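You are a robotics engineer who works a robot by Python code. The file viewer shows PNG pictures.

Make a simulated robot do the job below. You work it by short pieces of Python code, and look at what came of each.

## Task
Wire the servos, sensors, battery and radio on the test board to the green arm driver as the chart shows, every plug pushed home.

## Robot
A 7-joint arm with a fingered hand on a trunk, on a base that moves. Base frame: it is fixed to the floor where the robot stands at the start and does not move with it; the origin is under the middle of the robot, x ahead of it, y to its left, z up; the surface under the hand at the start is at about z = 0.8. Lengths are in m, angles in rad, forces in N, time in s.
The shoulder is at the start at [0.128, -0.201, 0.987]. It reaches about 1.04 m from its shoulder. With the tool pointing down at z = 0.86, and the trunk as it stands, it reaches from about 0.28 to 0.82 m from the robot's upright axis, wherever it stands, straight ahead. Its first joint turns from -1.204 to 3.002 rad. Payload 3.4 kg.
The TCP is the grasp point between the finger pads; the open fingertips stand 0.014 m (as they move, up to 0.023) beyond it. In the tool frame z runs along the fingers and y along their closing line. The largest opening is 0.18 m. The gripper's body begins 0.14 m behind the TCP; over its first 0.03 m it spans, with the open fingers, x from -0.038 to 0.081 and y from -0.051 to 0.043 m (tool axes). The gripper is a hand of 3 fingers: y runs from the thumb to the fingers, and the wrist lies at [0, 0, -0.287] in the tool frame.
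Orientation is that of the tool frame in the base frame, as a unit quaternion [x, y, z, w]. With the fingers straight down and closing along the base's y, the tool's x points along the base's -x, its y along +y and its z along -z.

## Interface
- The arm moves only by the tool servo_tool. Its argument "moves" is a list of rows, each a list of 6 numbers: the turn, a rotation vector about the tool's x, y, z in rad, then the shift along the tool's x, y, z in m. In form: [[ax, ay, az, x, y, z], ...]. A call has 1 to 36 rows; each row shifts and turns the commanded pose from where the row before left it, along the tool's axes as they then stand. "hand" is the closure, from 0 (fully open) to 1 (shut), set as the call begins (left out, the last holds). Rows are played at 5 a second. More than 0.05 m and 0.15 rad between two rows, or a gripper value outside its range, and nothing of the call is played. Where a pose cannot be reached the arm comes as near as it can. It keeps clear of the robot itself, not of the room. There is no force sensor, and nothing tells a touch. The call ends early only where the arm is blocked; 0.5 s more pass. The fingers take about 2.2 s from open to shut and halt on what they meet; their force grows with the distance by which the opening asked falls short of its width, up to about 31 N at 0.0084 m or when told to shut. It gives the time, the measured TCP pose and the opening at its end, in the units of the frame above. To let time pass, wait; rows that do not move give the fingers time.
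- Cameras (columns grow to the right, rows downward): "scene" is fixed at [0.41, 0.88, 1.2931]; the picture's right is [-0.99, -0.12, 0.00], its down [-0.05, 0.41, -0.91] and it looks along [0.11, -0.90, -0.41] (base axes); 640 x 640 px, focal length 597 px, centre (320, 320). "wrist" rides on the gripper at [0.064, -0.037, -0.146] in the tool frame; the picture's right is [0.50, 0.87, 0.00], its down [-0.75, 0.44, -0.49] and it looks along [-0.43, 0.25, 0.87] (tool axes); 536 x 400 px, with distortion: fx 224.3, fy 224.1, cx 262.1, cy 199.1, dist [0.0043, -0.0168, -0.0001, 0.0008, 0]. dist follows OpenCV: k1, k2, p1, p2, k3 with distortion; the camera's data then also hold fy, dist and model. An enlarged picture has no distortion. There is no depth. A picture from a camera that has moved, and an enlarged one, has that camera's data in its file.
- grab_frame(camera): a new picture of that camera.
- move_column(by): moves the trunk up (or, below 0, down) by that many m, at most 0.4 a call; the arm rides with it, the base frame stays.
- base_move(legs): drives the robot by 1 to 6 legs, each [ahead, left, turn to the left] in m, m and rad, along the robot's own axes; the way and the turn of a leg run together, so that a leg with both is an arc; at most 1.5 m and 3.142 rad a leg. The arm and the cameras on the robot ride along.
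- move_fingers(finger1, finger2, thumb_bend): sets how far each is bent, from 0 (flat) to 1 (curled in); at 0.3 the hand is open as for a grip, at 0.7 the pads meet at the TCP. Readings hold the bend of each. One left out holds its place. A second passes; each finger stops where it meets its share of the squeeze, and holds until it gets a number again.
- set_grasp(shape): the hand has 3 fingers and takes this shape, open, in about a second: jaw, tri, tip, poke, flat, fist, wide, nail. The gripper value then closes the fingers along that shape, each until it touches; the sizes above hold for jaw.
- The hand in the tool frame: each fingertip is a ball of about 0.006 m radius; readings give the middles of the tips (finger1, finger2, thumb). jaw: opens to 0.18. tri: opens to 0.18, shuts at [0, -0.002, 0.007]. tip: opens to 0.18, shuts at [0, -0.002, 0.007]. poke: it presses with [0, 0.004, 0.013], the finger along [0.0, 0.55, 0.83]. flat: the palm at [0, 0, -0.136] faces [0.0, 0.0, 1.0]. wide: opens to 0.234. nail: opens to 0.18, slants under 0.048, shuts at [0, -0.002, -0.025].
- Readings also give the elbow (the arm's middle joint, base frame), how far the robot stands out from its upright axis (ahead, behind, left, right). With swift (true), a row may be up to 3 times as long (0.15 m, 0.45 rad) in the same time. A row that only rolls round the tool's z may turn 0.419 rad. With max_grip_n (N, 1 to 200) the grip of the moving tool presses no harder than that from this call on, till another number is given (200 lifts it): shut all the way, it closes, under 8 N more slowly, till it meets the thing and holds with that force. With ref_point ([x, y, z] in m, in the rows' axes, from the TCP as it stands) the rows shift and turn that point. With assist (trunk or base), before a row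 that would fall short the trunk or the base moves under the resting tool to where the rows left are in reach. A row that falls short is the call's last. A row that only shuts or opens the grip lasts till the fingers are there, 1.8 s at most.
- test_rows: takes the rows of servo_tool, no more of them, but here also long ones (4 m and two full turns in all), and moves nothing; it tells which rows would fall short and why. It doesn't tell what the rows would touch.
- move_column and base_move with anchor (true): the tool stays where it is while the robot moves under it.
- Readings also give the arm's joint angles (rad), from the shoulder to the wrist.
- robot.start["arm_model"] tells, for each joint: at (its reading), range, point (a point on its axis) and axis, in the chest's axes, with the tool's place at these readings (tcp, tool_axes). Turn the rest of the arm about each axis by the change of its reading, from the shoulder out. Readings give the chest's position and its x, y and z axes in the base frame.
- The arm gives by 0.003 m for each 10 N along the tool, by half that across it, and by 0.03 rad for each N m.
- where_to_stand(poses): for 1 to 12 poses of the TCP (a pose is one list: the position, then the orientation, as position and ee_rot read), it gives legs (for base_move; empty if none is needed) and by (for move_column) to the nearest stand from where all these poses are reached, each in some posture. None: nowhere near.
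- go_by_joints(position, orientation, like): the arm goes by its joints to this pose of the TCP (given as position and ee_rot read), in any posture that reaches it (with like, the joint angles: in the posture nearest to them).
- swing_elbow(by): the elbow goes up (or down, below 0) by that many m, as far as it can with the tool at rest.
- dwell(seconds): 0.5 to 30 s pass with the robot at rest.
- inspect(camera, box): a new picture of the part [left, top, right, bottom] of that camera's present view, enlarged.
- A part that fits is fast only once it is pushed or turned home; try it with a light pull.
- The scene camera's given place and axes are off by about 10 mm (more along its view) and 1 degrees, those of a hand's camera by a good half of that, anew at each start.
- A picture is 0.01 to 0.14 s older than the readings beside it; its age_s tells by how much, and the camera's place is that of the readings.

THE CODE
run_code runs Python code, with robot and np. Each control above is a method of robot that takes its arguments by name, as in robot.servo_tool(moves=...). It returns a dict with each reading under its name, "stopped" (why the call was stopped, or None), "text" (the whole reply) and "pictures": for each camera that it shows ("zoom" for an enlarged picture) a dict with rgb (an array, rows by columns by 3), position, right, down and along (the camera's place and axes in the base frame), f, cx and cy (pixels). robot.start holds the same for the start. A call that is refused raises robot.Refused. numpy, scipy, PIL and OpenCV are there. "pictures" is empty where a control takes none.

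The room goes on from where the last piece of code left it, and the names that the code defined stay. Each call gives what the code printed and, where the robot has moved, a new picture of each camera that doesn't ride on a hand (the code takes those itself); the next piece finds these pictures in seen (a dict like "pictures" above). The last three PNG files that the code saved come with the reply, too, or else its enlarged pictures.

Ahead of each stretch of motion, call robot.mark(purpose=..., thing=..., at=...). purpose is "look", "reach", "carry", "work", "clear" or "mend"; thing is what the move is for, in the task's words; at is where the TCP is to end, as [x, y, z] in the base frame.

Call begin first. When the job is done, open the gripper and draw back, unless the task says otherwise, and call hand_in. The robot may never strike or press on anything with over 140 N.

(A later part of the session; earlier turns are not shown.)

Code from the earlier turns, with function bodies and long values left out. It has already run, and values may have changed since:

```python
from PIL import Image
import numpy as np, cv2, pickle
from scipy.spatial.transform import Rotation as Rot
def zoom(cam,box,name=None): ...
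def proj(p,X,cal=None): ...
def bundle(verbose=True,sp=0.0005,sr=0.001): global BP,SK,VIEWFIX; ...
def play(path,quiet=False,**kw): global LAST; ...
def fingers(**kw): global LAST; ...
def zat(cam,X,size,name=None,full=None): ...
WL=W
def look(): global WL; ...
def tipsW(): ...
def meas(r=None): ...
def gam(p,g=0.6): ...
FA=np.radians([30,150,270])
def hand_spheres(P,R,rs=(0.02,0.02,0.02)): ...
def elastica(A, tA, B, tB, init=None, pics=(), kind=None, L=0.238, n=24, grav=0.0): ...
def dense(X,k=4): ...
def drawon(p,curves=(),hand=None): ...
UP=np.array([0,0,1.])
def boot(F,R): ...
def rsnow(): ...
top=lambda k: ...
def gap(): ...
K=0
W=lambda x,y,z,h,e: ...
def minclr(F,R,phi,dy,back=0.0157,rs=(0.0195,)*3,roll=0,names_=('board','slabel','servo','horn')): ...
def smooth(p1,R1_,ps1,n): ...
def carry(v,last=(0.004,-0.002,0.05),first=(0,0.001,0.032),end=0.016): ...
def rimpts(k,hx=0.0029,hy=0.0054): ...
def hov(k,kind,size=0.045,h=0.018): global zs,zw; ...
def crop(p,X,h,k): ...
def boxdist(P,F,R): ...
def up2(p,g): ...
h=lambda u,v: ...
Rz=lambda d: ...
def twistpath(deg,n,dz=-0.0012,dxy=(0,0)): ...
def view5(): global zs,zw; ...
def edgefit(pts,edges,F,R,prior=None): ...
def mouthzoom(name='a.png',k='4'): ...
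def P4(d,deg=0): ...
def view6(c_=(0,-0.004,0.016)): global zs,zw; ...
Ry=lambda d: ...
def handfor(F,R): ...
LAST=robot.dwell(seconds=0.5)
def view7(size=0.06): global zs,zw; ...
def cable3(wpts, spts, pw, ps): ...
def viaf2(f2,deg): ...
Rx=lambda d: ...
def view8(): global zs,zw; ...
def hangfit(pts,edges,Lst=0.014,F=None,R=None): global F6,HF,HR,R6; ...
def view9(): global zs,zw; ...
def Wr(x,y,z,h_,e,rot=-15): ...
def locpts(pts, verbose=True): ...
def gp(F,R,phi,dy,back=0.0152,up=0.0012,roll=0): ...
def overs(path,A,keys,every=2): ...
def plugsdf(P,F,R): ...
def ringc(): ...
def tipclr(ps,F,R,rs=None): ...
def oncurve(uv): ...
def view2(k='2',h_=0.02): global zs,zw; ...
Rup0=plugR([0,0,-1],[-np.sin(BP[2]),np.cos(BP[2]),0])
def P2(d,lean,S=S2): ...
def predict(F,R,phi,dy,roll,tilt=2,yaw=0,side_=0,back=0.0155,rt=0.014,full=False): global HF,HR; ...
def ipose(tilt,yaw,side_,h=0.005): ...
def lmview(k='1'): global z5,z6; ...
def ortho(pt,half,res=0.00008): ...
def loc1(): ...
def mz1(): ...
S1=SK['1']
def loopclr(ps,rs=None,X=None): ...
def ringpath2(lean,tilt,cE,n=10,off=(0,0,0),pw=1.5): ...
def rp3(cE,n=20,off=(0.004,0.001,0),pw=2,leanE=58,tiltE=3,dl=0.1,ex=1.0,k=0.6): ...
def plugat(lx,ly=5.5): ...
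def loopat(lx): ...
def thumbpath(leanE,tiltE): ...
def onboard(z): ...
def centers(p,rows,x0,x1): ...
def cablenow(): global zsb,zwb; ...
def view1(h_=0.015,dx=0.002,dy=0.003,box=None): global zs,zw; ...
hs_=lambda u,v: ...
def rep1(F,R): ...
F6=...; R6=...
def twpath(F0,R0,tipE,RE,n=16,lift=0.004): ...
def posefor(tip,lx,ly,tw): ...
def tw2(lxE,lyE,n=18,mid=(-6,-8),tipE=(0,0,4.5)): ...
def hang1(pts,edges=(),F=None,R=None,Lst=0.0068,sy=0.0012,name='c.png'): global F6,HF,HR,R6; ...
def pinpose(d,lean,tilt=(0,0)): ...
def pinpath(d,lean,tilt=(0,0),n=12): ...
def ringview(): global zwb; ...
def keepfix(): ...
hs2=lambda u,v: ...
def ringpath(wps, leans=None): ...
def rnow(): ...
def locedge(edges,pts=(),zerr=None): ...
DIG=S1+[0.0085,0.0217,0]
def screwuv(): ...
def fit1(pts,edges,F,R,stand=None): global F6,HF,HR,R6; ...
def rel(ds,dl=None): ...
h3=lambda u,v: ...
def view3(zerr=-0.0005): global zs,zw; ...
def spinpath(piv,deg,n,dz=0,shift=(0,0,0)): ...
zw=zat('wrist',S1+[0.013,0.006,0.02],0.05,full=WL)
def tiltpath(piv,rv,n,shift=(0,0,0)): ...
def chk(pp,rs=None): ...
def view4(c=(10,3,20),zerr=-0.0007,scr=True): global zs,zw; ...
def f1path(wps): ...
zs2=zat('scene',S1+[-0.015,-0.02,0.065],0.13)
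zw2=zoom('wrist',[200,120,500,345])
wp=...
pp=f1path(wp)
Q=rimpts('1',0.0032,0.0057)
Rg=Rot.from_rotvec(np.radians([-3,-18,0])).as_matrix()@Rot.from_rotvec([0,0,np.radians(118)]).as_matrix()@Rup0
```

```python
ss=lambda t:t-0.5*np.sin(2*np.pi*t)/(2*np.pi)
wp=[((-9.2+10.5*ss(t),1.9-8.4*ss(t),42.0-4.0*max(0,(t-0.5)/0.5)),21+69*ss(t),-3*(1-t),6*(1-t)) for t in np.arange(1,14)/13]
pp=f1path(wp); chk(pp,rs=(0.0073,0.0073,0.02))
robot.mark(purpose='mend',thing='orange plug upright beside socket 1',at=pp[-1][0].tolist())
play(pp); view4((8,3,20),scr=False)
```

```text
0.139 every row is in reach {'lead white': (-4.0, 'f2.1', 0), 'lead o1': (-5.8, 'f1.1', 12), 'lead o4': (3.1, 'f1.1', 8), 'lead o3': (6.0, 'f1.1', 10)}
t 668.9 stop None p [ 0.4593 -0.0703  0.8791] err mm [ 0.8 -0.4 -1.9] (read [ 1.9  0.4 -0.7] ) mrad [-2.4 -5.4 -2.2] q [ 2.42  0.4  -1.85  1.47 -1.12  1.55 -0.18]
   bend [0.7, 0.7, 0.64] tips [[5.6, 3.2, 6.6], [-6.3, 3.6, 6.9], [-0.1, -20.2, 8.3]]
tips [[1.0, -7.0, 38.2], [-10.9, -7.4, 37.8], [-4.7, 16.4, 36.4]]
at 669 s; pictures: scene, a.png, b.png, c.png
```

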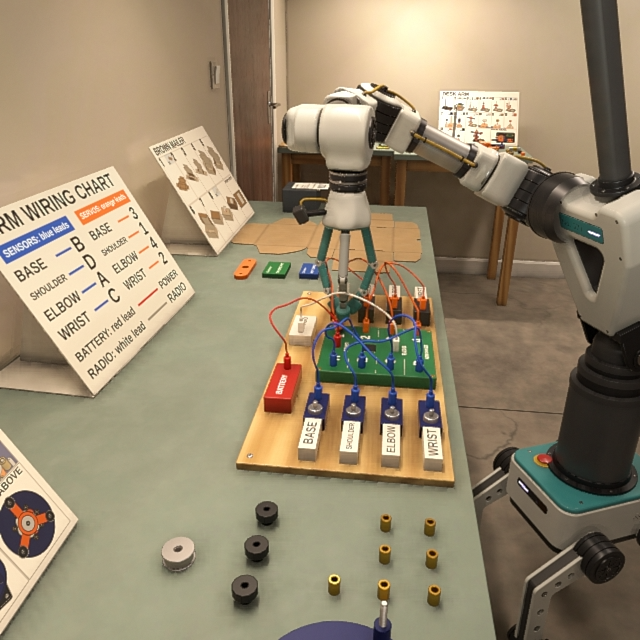

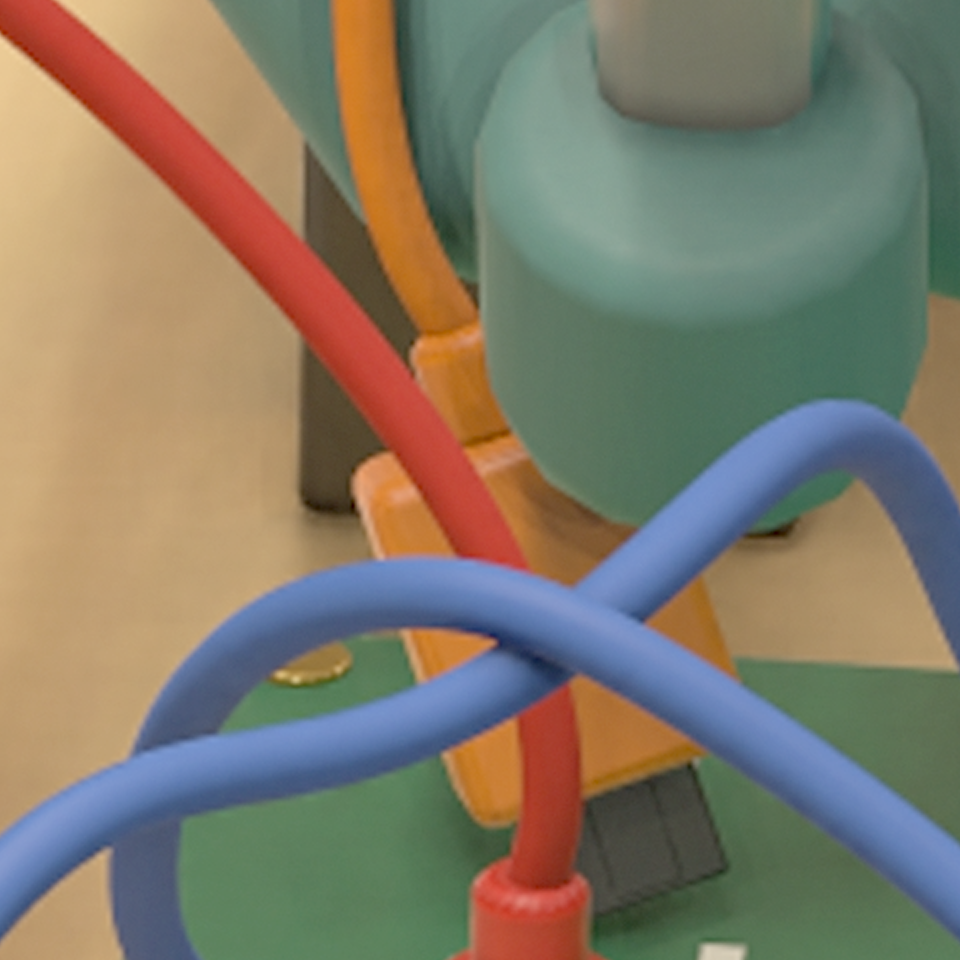

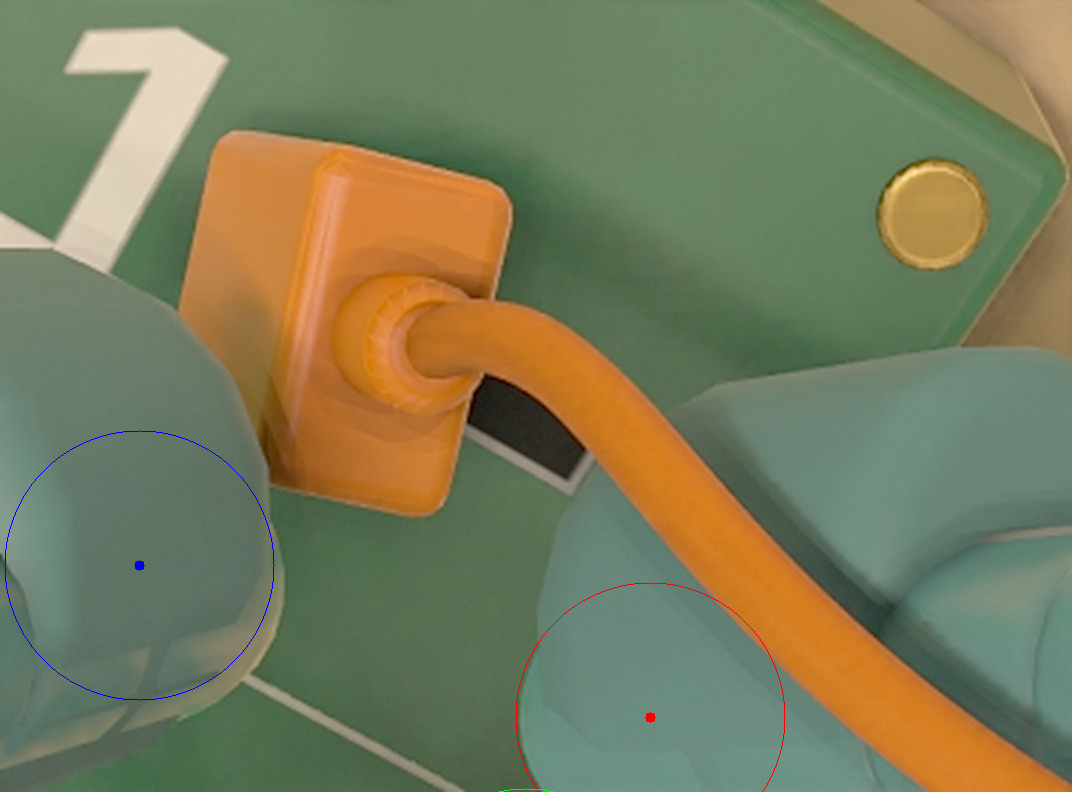

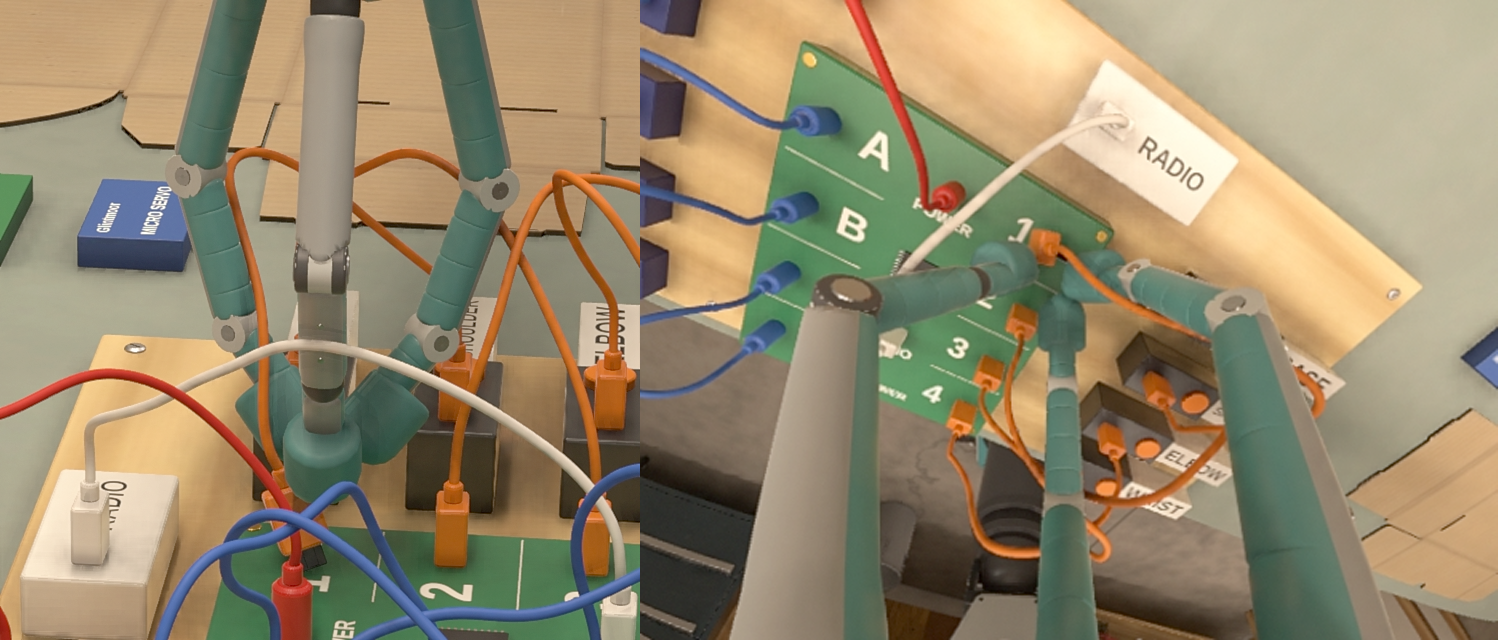

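```python
Q=rimpts('1',0.0032,0.0057); print(np.round(proj(zw,Q)*2))
locedge([],[(zw,Q[3],h(571,496)),(zw,DIG,h(228,59)),screwuv()]); print(np.round((tipsW()-S1)*1e3,1))
Rg=Rot.from_rotvec(np.radians([14,20,0])).as_matrix()@Rot.from_rotvec([0,0,np.radians(108)]).as_matrix()@Rup0
fit1([('s','rb1',h3(357,472)),('s','rt1',h3(385,500)),('s','ft1',h3(485,824)),('s','nt2',h3(726,868)),('w','ft1',h(222,135)),('w','rt1',h(330,160)),('w','rb1',h(508,192)),('w','rb2',h(438,510)),('w',[0,0,-0.026],h(440,340))],
     [('s','nt1','nt2',h3(605,914)),('s','ft1','ft2',h3(690,760)),('s','rt2','ft2',h3(722,630)),('w','rt2','rb2',h(290,489)),('w','ft1','ft2',h(183,300))],S1+[0.002,0.014,0.008],Rg,stand=0)
```

```text
[[378. 383.]
 [438. 284.]
 [618. 390.]
 [557. 485.]]
screw px [275. 197.] [266. 193.] [5.7 6. ]
fix [-0.5 -0.4  0.2  0.6 -1.1  1.2] [-0.12 -0.13  0.05 -0.02  0.06  0.14] true err [ 0.7  0.3 -2.4]
[[  0.9  -6.3  37.7]
 [-11.   -6.7  37.4]
 [ -4.7  17.1  35.9]]
res [-0.4 -0.4 -0.7 -0.6  0.1 -0.1  0.5  0.6 -0.2  0.1  0.3 -0.4 -0.3 -0.2  0.1  0.2 -0.4  0.5 -0.7  0.6 -0.   0.   0.3 -0. ]
front [ 0.5 14.8  8.3] tongue [-2.1 16.2  1.4] top leans [ 20.4 -10.7] twist 109.2 boot [ 9.6 10.  32.2]
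  corners [[2.4, 15.7, -0.4], [1.6, 19.4, 0.7], [-5.8, 13.0, 2.2], [-6.7, 16.8, 3.3]]
tips in plug [[14.3, -11.9, -31.1], [25.1, -9.7, -26.7], [12.0, 10.8, -23.1]] ringc in plug [ 16.6  -0.5 -26.2]
at 669 s; pictures: a.png
```

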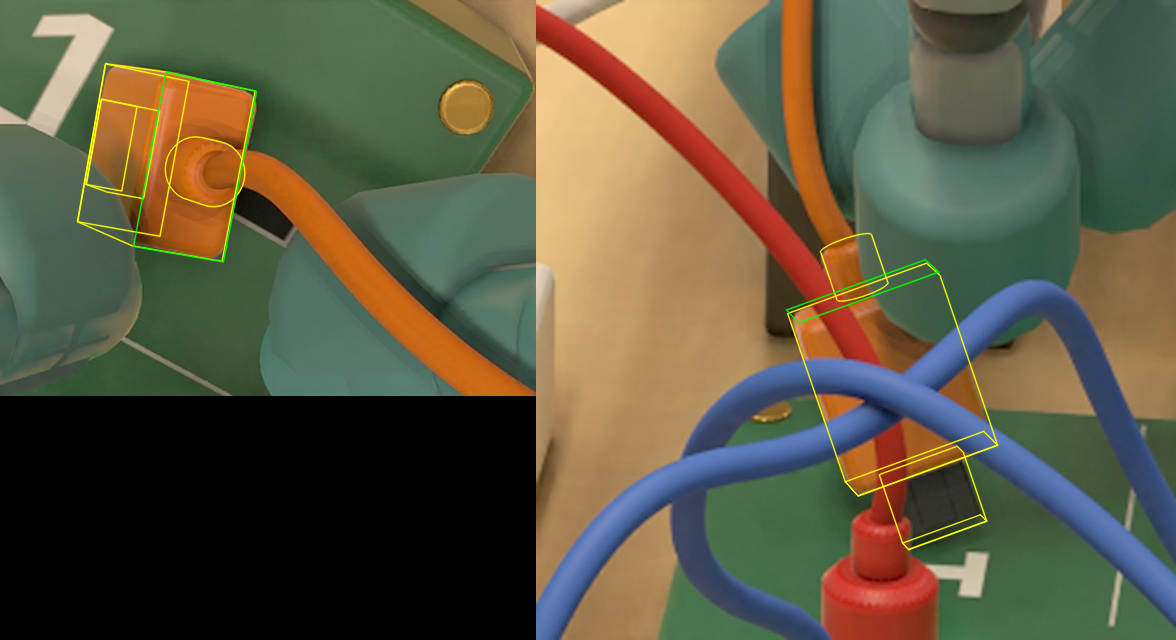

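```python
zs2=zat('scene',S1+[0.0,-0.03,0.075],0.16)
B,tB=boot(F6,R6)
X3=elastica(top('sSH'),UP,B,tB,init=[(0.43,-0.16,0.895),(0.452,-0.15,0.925),(0.482,-0.125,0.938),(0.484,-0.085,0.915),(0.478,-0.066,0.888)],pics=[WL,zs2],kind='orange')
print(np.round((X3[::-1]-S1)*1e3,0).tolist())
Image.fromarray(drawon(gam(zs2,0.7),[X3]) if False else np.asarray(drawon(gam(zs2,0.7),[X3])['rgb'] if isinstance(drawon(gam(zs2,0.7),[X3]),dict) else drawon(gam(zs2,0.7),[X3]))).resize((1100,1100),Image.BICUBIC).save('a.png')
zw2=zoom('wrist',[200,100,500,325]); d_=drawon(gam(zw2,0.7),[X3]); Image.fromarray(np.asarray(d_['rgb'] if isinstance(d_,dict) else d_)).resize((1072,800),Image.BICUBIC).save('b.png')
C,Rad,Lb=hand_spheres(*meas(),rsnow()); Xd=dense(X3); D=np.linalg.norm(C[:,None]-Xd[None],axis=2).min(1)-Rad-0.0017
print([(l,round(float(d*1e3),1),np.round((c-S1)*1e3).tolist()) for l,d,c in zip(Lb,D,C) if d<0.008]); print(FA)
```

```text
[[9.0, 10.0, 32.0], [12.0, 7.0, 41.0], [14.0, 5.0, 50.0], [16.0, 2.0, 60.0], [17.0, 0.0, 69.0], [19.0, -2.0, 79.0], [21.0, -5.0, 88.0], [24.0, -8.0, 97.0], [27.0, -12.0, 106.0], [27.0, -18.0, 113.0], [24.0, -26.0, 119.0], [19.0, -34.0, 119.0], [14.0, -42.0, 117.0], [10.0, -50.0, 112.0], [5.0, -58.0, 107.0], [0.0, -64.0, 102.0], [-5.0, -70.0, 96.0], [-9.0, -76.0, 89.0], [-14.0, -81.0, 82.0], [-19.0, -85.0, 75.0], [-25.0, -89.0, 68.0], [-31.0, -92.0, 60.0], [-36.0, -94.0, 52.0], [-40.0, -95.0, 43.0], [-42.0, -95.0, 34.0]]
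[('f0.1', 7.6, [33.0, -25.0, 98.0]), ('f0.1', 5.8, [36.0, -27.0, 105.0]), ('f0.2', 4.9, [39.0, -29.0, 113.0]), ('f0.2', 3.9, [36.0, -27.0, 124.0])]
[0.5236 2.618  4.7124]
at 669 s; pictures: a.png, b.png
```

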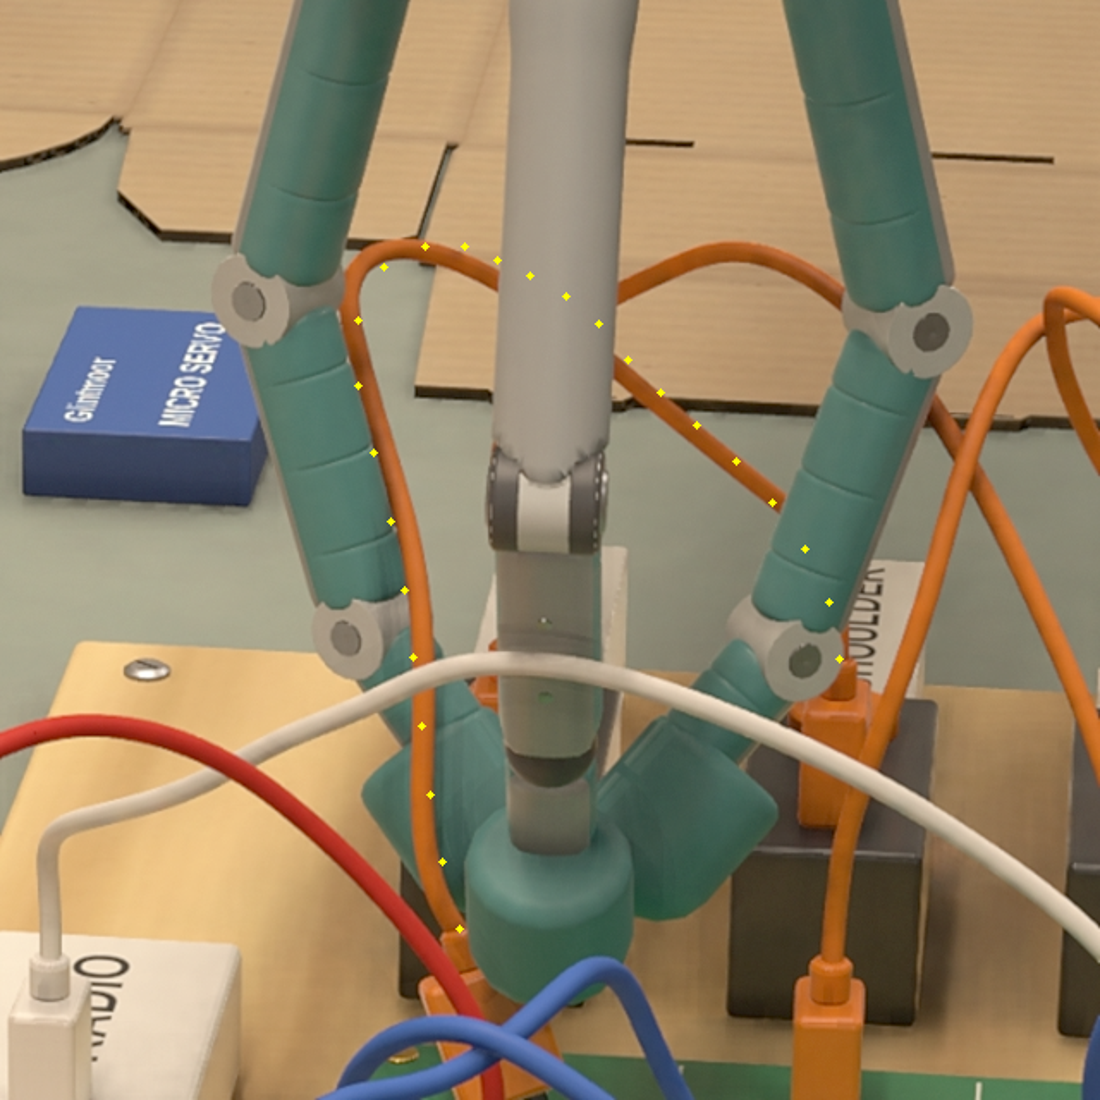

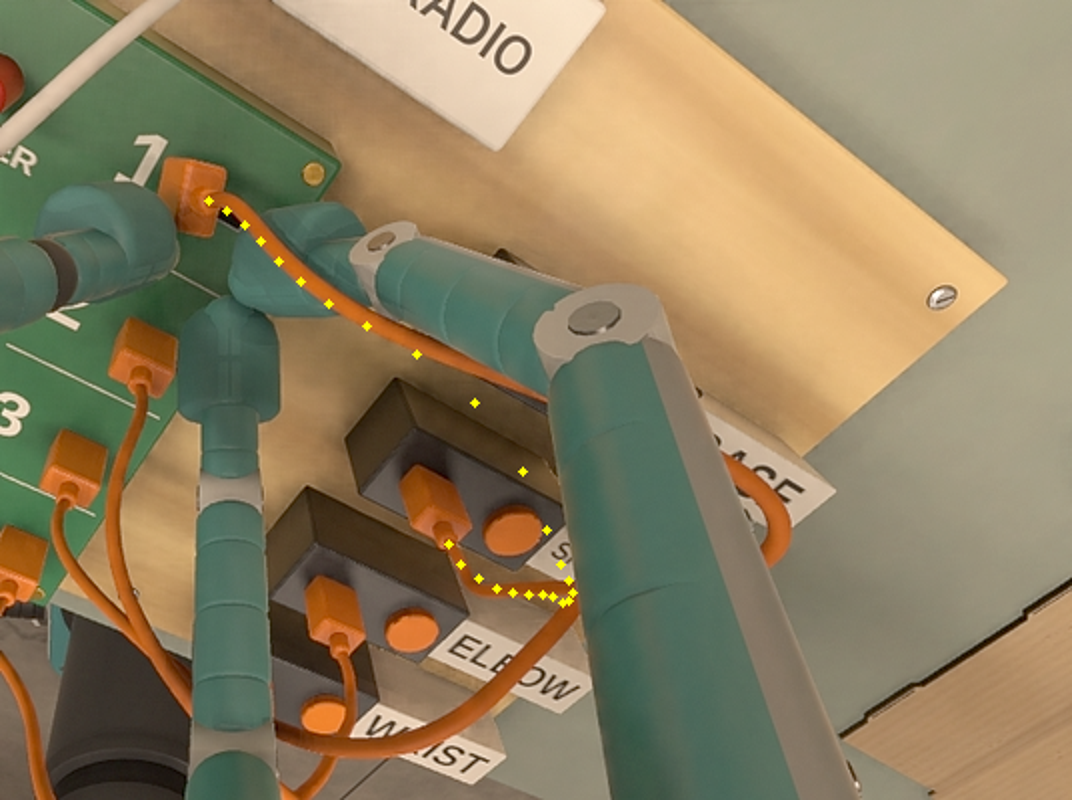

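```python
import inspect as _I
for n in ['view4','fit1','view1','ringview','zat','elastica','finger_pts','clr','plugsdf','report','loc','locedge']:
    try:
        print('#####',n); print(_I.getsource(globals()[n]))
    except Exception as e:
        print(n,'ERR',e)
print(FA, K)
view4([4,8,22],0,1) if False else None
```

```text
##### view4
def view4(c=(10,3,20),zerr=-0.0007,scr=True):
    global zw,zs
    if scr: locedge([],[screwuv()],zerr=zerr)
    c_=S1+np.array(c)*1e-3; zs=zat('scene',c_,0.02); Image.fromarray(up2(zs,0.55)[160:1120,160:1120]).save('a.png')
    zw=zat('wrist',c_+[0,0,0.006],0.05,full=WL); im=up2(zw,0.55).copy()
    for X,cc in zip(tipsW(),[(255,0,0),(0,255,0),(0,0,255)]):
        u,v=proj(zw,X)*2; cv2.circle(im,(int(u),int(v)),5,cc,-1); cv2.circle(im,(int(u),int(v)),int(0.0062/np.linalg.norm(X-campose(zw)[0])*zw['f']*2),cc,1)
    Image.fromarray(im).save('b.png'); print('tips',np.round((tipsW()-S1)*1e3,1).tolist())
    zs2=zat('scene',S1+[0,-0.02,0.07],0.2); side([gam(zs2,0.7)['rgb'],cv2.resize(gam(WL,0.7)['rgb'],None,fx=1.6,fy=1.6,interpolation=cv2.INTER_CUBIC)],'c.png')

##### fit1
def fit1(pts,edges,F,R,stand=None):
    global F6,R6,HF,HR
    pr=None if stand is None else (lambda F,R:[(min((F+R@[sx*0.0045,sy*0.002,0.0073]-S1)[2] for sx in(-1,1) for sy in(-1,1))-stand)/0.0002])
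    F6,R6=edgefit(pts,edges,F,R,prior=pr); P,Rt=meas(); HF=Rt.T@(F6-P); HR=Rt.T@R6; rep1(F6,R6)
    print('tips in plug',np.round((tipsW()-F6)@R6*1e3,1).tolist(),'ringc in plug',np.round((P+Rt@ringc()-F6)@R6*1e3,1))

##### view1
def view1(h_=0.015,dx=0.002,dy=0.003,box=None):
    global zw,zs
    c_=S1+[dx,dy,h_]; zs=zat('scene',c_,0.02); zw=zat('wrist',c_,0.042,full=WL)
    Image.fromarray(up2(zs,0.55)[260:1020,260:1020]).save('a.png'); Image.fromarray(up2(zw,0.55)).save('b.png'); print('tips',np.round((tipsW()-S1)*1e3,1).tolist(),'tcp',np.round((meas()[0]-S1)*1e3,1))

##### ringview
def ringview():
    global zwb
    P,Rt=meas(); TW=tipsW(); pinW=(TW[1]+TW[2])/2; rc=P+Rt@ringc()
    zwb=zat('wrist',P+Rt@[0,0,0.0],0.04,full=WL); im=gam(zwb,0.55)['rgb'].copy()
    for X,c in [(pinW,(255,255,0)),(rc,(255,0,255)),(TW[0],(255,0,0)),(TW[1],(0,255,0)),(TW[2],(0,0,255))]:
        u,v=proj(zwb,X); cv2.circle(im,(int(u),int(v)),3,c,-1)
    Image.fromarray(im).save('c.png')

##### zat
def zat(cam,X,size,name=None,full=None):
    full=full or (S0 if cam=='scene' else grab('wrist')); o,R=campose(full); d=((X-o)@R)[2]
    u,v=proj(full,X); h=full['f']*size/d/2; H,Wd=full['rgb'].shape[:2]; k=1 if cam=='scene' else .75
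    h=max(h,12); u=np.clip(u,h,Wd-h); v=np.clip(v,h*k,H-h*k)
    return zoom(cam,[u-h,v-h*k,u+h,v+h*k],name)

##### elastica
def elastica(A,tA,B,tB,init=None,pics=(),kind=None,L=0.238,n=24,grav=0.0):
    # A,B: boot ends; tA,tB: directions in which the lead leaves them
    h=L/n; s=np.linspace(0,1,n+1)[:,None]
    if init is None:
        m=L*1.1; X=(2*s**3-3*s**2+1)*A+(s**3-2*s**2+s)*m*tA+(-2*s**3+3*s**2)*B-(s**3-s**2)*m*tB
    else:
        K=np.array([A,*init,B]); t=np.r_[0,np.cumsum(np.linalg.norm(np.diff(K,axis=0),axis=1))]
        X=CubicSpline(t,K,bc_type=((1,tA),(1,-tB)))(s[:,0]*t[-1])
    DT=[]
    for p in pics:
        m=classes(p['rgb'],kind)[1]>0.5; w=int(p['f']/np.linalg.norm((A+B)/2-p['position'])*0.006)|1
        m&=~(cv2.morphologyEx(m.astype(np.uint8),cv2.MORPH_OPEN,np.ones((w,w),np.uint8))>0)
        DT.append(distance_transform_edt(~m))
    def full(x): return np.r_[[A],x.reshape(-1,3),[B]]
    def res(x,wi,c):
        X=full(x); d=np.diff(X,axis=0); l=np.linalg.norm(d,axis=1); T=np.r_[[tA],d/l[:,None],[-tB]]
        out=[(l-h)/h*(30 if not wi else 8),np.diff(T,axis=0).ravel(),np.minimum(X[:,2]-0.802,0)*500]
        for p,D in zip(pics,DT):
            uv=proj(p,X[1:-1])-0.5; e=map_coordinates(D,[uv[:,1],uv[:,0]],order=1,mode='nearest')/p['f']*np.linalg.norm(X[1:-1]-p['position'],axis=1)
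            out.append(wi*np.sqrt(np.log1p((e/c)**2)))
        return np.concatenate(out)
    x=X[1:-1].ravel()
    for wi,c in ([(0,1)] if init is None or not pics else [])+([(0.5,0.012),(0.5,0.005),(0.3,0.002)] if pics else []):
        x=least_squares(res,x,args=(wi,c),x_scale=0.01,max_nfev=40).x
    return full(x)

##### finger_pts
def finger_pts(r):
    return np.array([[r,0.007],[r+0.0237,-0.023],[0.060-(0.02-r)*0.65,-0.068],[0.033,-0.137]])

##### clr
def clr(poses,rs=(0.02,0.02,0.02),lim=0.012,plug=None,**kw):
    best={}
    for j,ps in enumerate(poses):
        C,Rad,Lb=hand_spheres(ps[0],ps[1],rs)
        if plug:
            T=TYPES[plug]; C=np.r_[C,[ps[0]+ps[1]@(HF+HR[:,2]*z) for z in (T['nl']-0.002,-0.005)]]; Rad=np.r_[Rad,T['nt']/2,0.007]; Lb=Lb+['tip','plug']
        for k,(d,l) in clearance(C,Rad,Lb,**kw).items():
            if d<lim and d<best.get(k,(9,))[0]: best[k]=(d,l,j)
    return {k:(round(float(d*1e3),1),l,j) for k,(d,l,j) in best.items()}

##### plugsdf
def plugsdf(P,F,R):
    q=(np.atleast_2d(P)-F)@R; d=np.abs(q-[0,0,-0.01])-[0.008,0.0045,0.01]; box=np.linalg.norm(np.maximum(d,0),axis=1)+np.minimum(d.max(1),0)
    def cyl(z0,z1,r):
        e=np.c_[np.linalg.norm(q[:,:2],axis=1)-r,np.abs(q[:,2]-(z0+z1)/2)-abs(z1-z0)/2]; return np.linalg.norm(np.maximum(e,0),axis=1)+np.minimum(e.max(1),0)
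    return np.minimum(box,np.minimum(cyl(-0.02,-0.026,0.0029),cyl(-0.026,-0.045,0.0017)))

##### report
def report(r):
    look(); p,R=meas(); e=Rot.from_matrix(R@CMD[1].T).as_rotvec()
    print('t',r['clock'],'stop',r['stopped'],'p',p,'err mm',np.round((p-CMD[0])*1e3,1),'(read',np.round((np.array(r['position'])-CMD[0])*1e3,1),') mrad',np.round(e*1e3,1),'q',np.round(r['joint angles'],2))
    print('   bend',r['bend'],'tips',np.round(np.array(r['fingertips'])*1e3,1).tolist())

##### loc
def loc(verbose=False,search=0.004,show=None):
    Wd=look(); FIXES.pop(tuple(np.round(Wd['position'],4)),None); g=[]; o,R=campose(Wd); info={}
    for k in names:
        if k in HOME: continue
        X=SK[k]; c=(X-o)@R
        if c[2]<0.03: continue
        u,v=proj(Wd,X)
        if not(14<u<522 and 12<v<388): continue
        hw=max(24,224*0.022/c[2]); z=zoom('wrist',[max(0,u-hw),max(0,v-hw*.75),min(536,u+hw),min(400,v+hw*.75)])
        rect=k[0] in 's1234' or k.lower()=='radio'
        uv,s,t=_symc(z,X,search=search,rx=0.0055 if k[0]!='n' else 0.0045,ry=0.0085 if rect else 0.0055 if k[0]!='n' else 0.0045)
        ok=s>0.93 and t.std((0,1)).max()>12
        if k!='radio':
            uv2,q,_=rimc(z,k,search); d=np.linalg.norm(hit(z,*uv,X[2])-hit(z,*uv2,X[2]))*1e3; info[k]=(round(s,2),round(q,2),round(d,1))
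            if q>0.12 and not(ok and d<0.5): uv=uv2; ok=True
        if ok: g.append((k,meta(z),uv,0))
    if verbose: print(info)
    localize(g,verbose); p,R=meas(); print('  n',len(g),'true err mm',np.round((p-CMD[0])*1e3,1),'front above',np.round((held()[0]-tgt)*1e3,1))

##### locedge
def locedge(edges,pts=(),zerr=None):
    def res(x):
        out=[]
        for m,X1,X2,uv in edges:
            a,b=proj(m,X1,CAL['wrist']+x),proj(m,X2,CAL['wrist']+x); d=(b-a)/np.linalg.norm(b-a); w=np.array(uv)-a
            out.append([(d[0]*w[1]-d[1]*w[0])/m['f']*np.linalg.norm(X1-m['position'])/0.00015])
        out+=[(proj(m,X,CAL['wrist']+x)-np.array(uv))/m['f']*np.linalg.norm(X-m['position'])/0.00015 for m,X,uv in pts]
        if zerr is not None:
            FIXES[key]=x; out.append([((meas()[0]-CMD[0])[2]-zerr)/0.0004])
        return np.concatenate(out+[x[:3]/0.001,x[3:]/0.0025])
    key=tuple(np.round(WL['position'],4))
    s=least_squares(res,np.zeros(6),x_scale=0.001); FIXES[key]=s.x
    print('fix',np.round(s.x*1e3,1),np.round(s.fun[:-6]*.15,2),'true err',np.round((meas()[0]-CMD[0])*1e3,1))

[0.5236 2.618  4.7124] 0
at 669 s; pictures: none, as the robot has not moved
```

```python
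look(); view4((4,8,22),scr=False); rep1(F6,R6); print(LAST['bend'],np.round(LAST['joint angles'],2))
print(np.round((SK['sSH']-S1)*1e3,1) if 'sSH' in SK else SK.keys())
```

```text
tips [[0.9, -6.3, 37.7], [-11.0, -6.7, 37.4], [-4.7, 17.1, 35.9]]
front [ 0.5 14.8  8.3] tongue [-2.1 16.2  1.4] top leans [ 20.4 -10.7] twist 109.2 boot [ 9.6 10.  32.2]
  corners [[2.4, 15.7, -0.4], [1.6, 19.4, 0.7], [-5.8, 13.0, 2.2], [-6.7, 16.8, 3.3]]
[0.7, 0.7, 0.64] [ 2.42  0.4  -1.85  1.47 -1.12  1.55 -0.18]
[-42.3 -95.    8. ]
at 669 s; pictures: a.png, b.png, c.png
```

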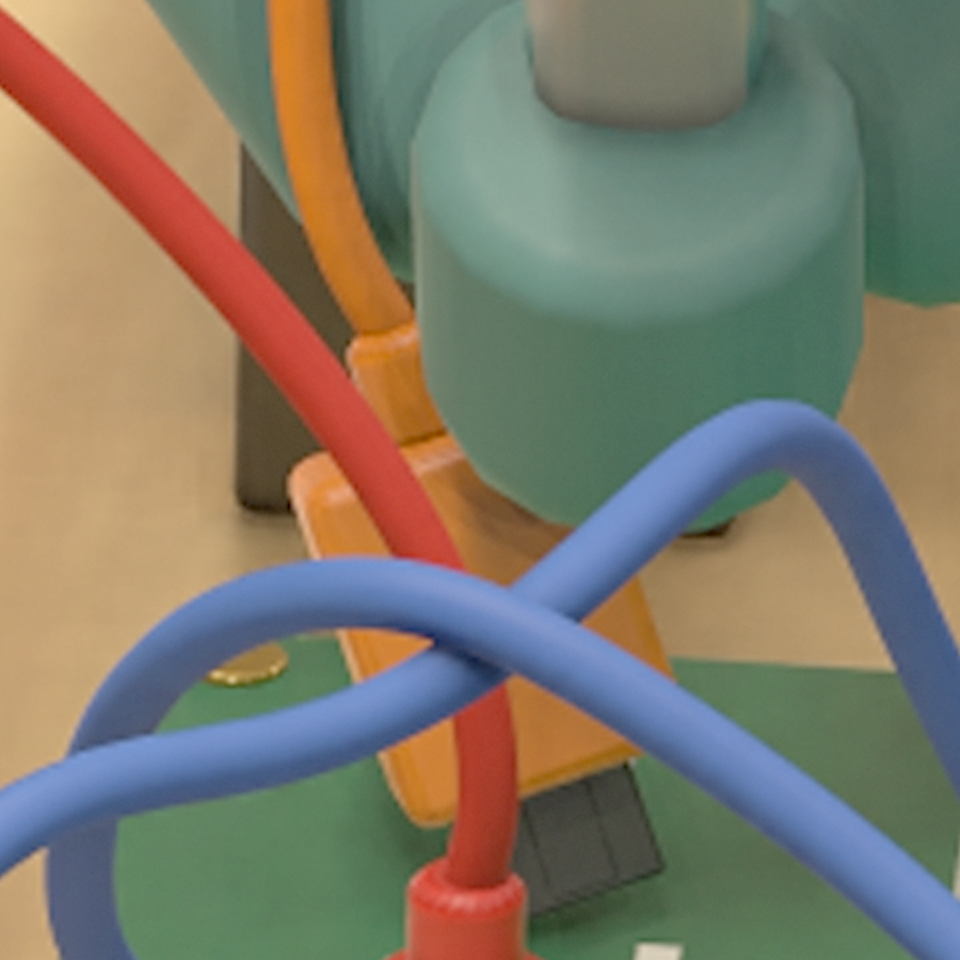

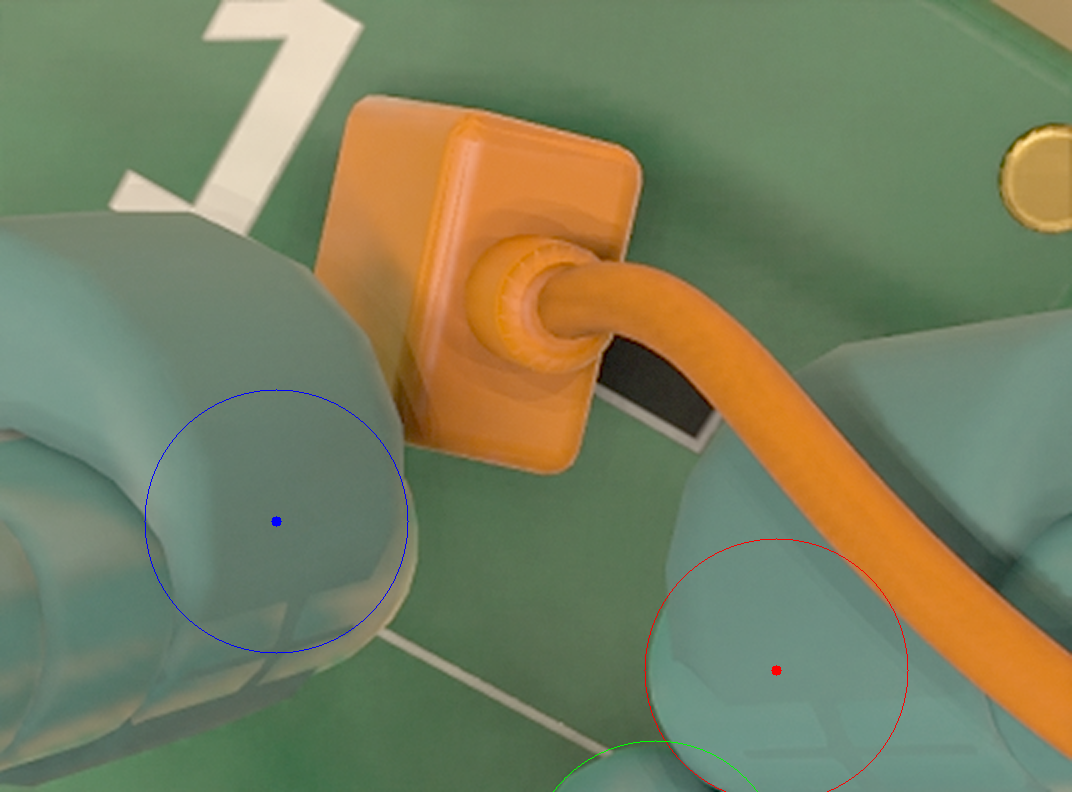

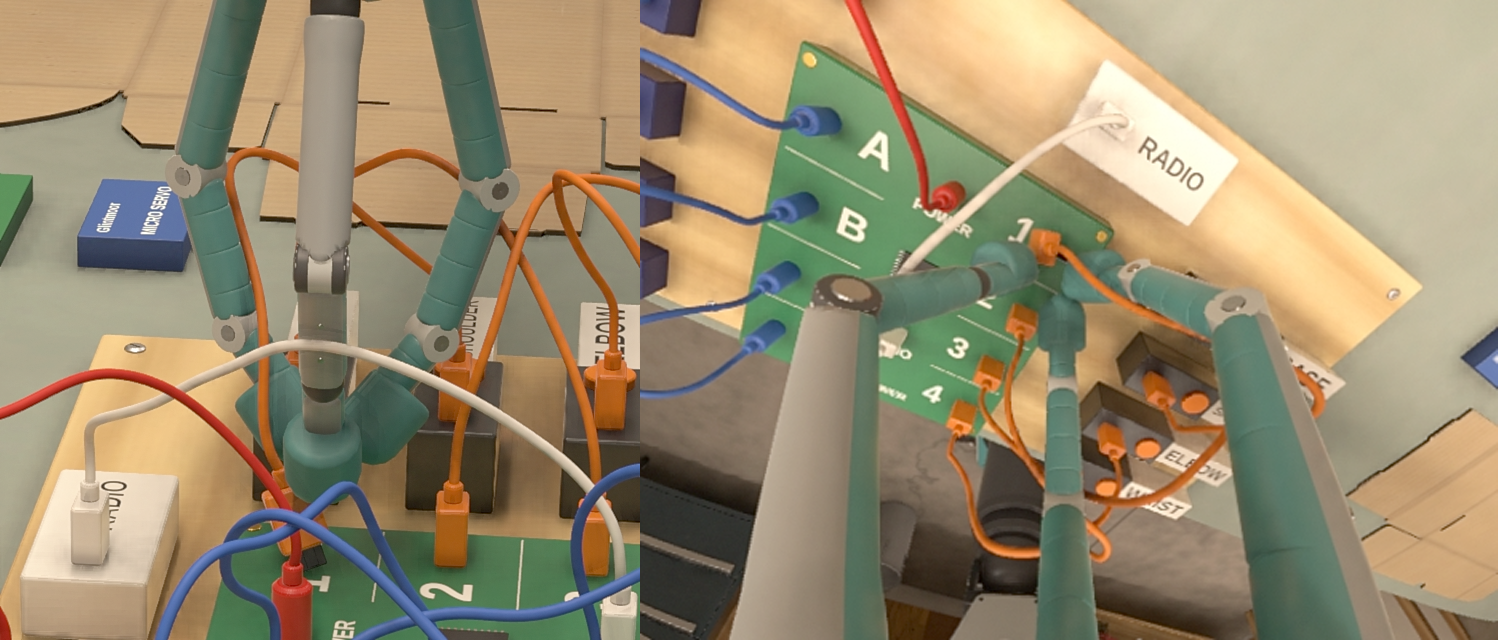

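```python
zsL=zat('scene',S1+[0.005,-0.02,0.075],0.11); zwL=zat('wrist',S1+[0.02,-0.025,0.07],0.13,full=WL)
Image.fromarray(up2(zsL,0.7)).save('a.png'); Image.fromarray(up2(zwL,0.7)).save('b.png'); print(up2(zsL,0.7).shape,up2(zwL,0.7).shape)
print(np.round((X3-S1)*1e3,0).tolist())
```

```text
(1280, 1280, 3) (792, 1072, 3)
[[-42.0, -95.0, 34.0], [-40.0, -95.0, 43.0], [-36.0, -94.0, 52.0], [-31.0, -92.0, 60.0], [-25.0, -89.0, 68.0], [-19.0, -85.0, 75.0], [-14.0, -81.0, 82.0], [-9.0, -76.0, 89.0], [-5.0, -70.0, 96.0], [0.0, -64.0, 102.0], [5.0, -58.0, 107.0], [10.0, -50.0, 112.0], [14.0, -42.0, 117.0], [19.0, -34.0, 119.0], [24.0, -26.0, 119.0], [27.0, -18.0, 113.0], [27.0, -12.0, 106.0], [24.0, -8.0, 97.0], [21.0, -5.0, 88.0], [19.0, -2.0, 79.0], [17.0, 0.0, 69.0], [16.0, 2.0, 60.0], [14.0, 5.0, 50.0], [12.0, 7.0, 41.0], [9.0, 10.0, 32.0]]
at 669 s; pictures: a.png, b.png
```

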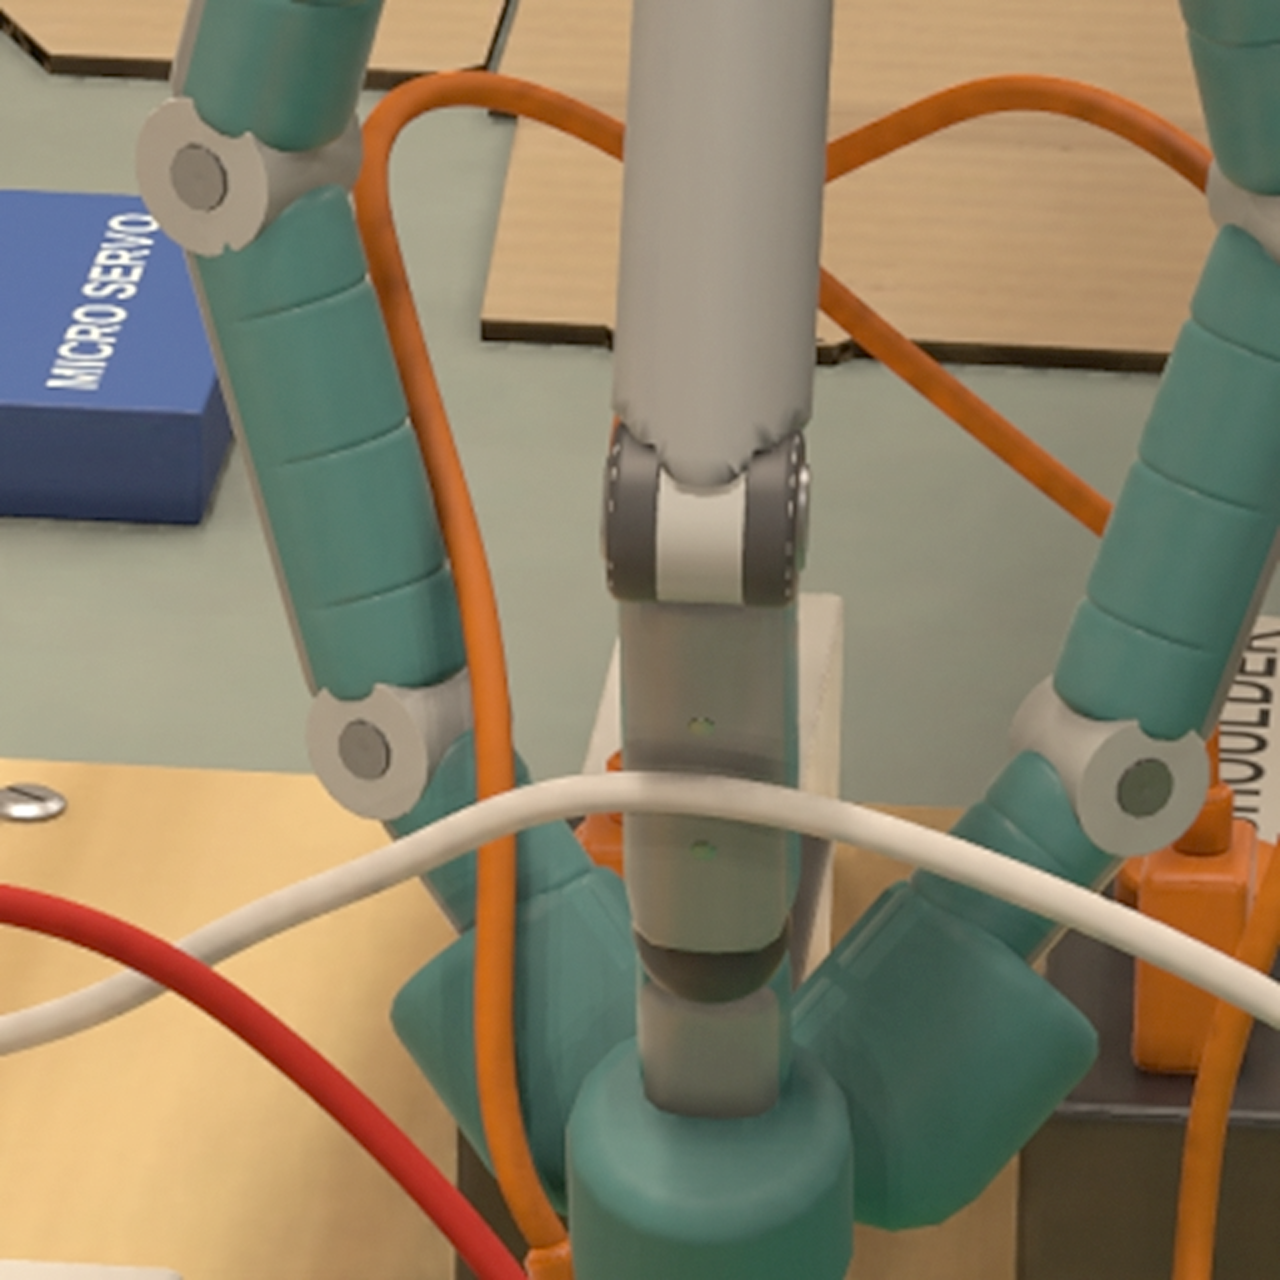

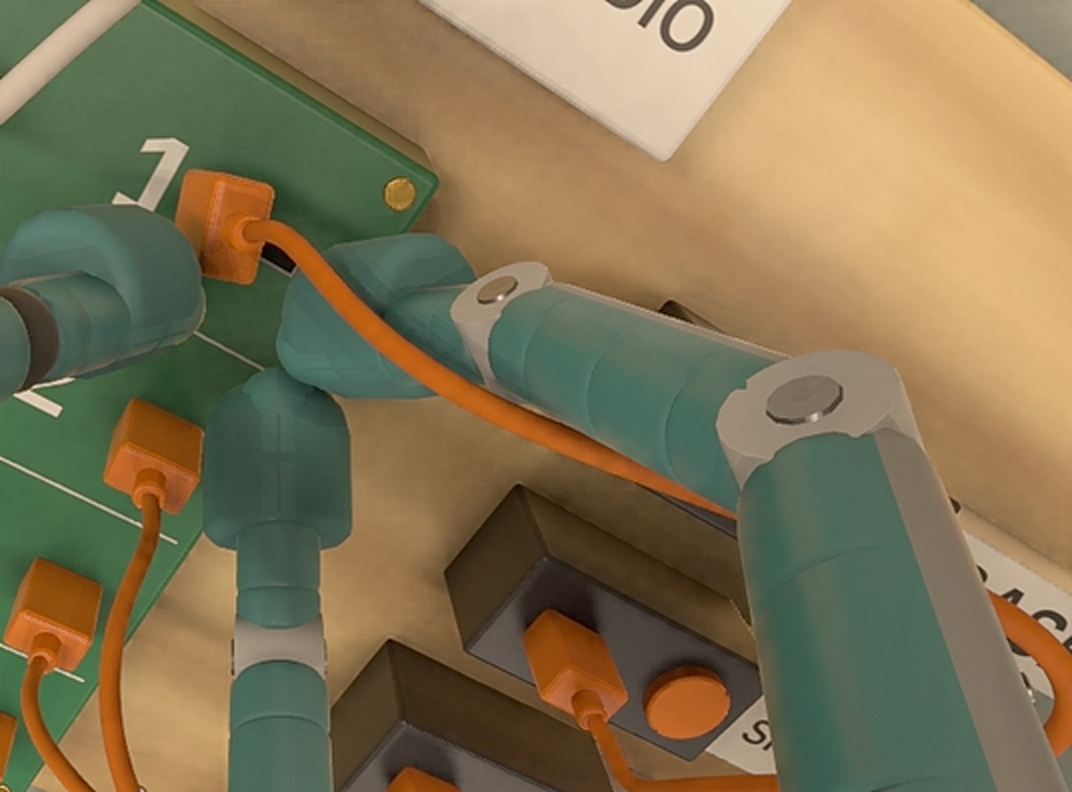

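```python
print(LAST['text'][:900])
robot.mark(purpose='mend',thing='orange plug for socket 1',at=(S1+[0.005,0.012,0.027]).tolist())
fingers(finger1=0.66,finger2=0.65,thumb_bend=0.645)
view4((4,8,22),scr=False)
```

```text
clock: 668.9
position: [0.4604, -0.0695, 0.8804]
ee_rot: [1.0, -0.002, 0.002, 0.0]
finger_gap: 0.009
shape: fingers
bend: [0.7, 0.7, 0.64]
fingertips: [[0.0056, 0.0032, 0.0066], [-0.0063, 0.0036, 0.0069], [-0.0001, -0.0202, 0.0083]]
joint angles: [2.421, 0.4, -1.847, 1.468, -1.124, 1.553, -0.175]
elbow: [0.4244, -0.4229, 1.163]
joints allow a turn about the tool's z of: [3.491, -2.793]
trunk travel left (down, up): [-0.112, 0.43]
robot x, y, heading: [-0.1102, -0.299, 0.392]
stands out: [0.72, 0.285, 0.262, 0.405]
chest position: [-0.0104, -0.2599, 1.0033]
chest axes: [[0.8649, 0.3586, -0.3513], [-0.382, 0.9241, 0.0029], [0.3256, 0.1317, 0.9363]]
t 670.2 stop None p [ 0.4593 -0.07    0.8791] err mm [ 0.8 -0.1 -2. ] (read [ 1.9  0.7 -0.8] ) mrad [-1.3 -5.4 -1.5] q [ 2.42  0.4  -1.85  1.47 -1.13  1.55 -0.18]
   bend [0.66, 0.66, 0.64] tips [[13.6, 6.5, 7.2], [-13.3, 8.4, 6.3], [-0.1, -20.2, 8.3]]
tips [[9.0, -10.0, 37.6], [-17.9, -11.9, 38.3], [-4.7, 16.7, 36.4]]
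at 670 s; pictures: scene, a.png, b.png, c.png
```

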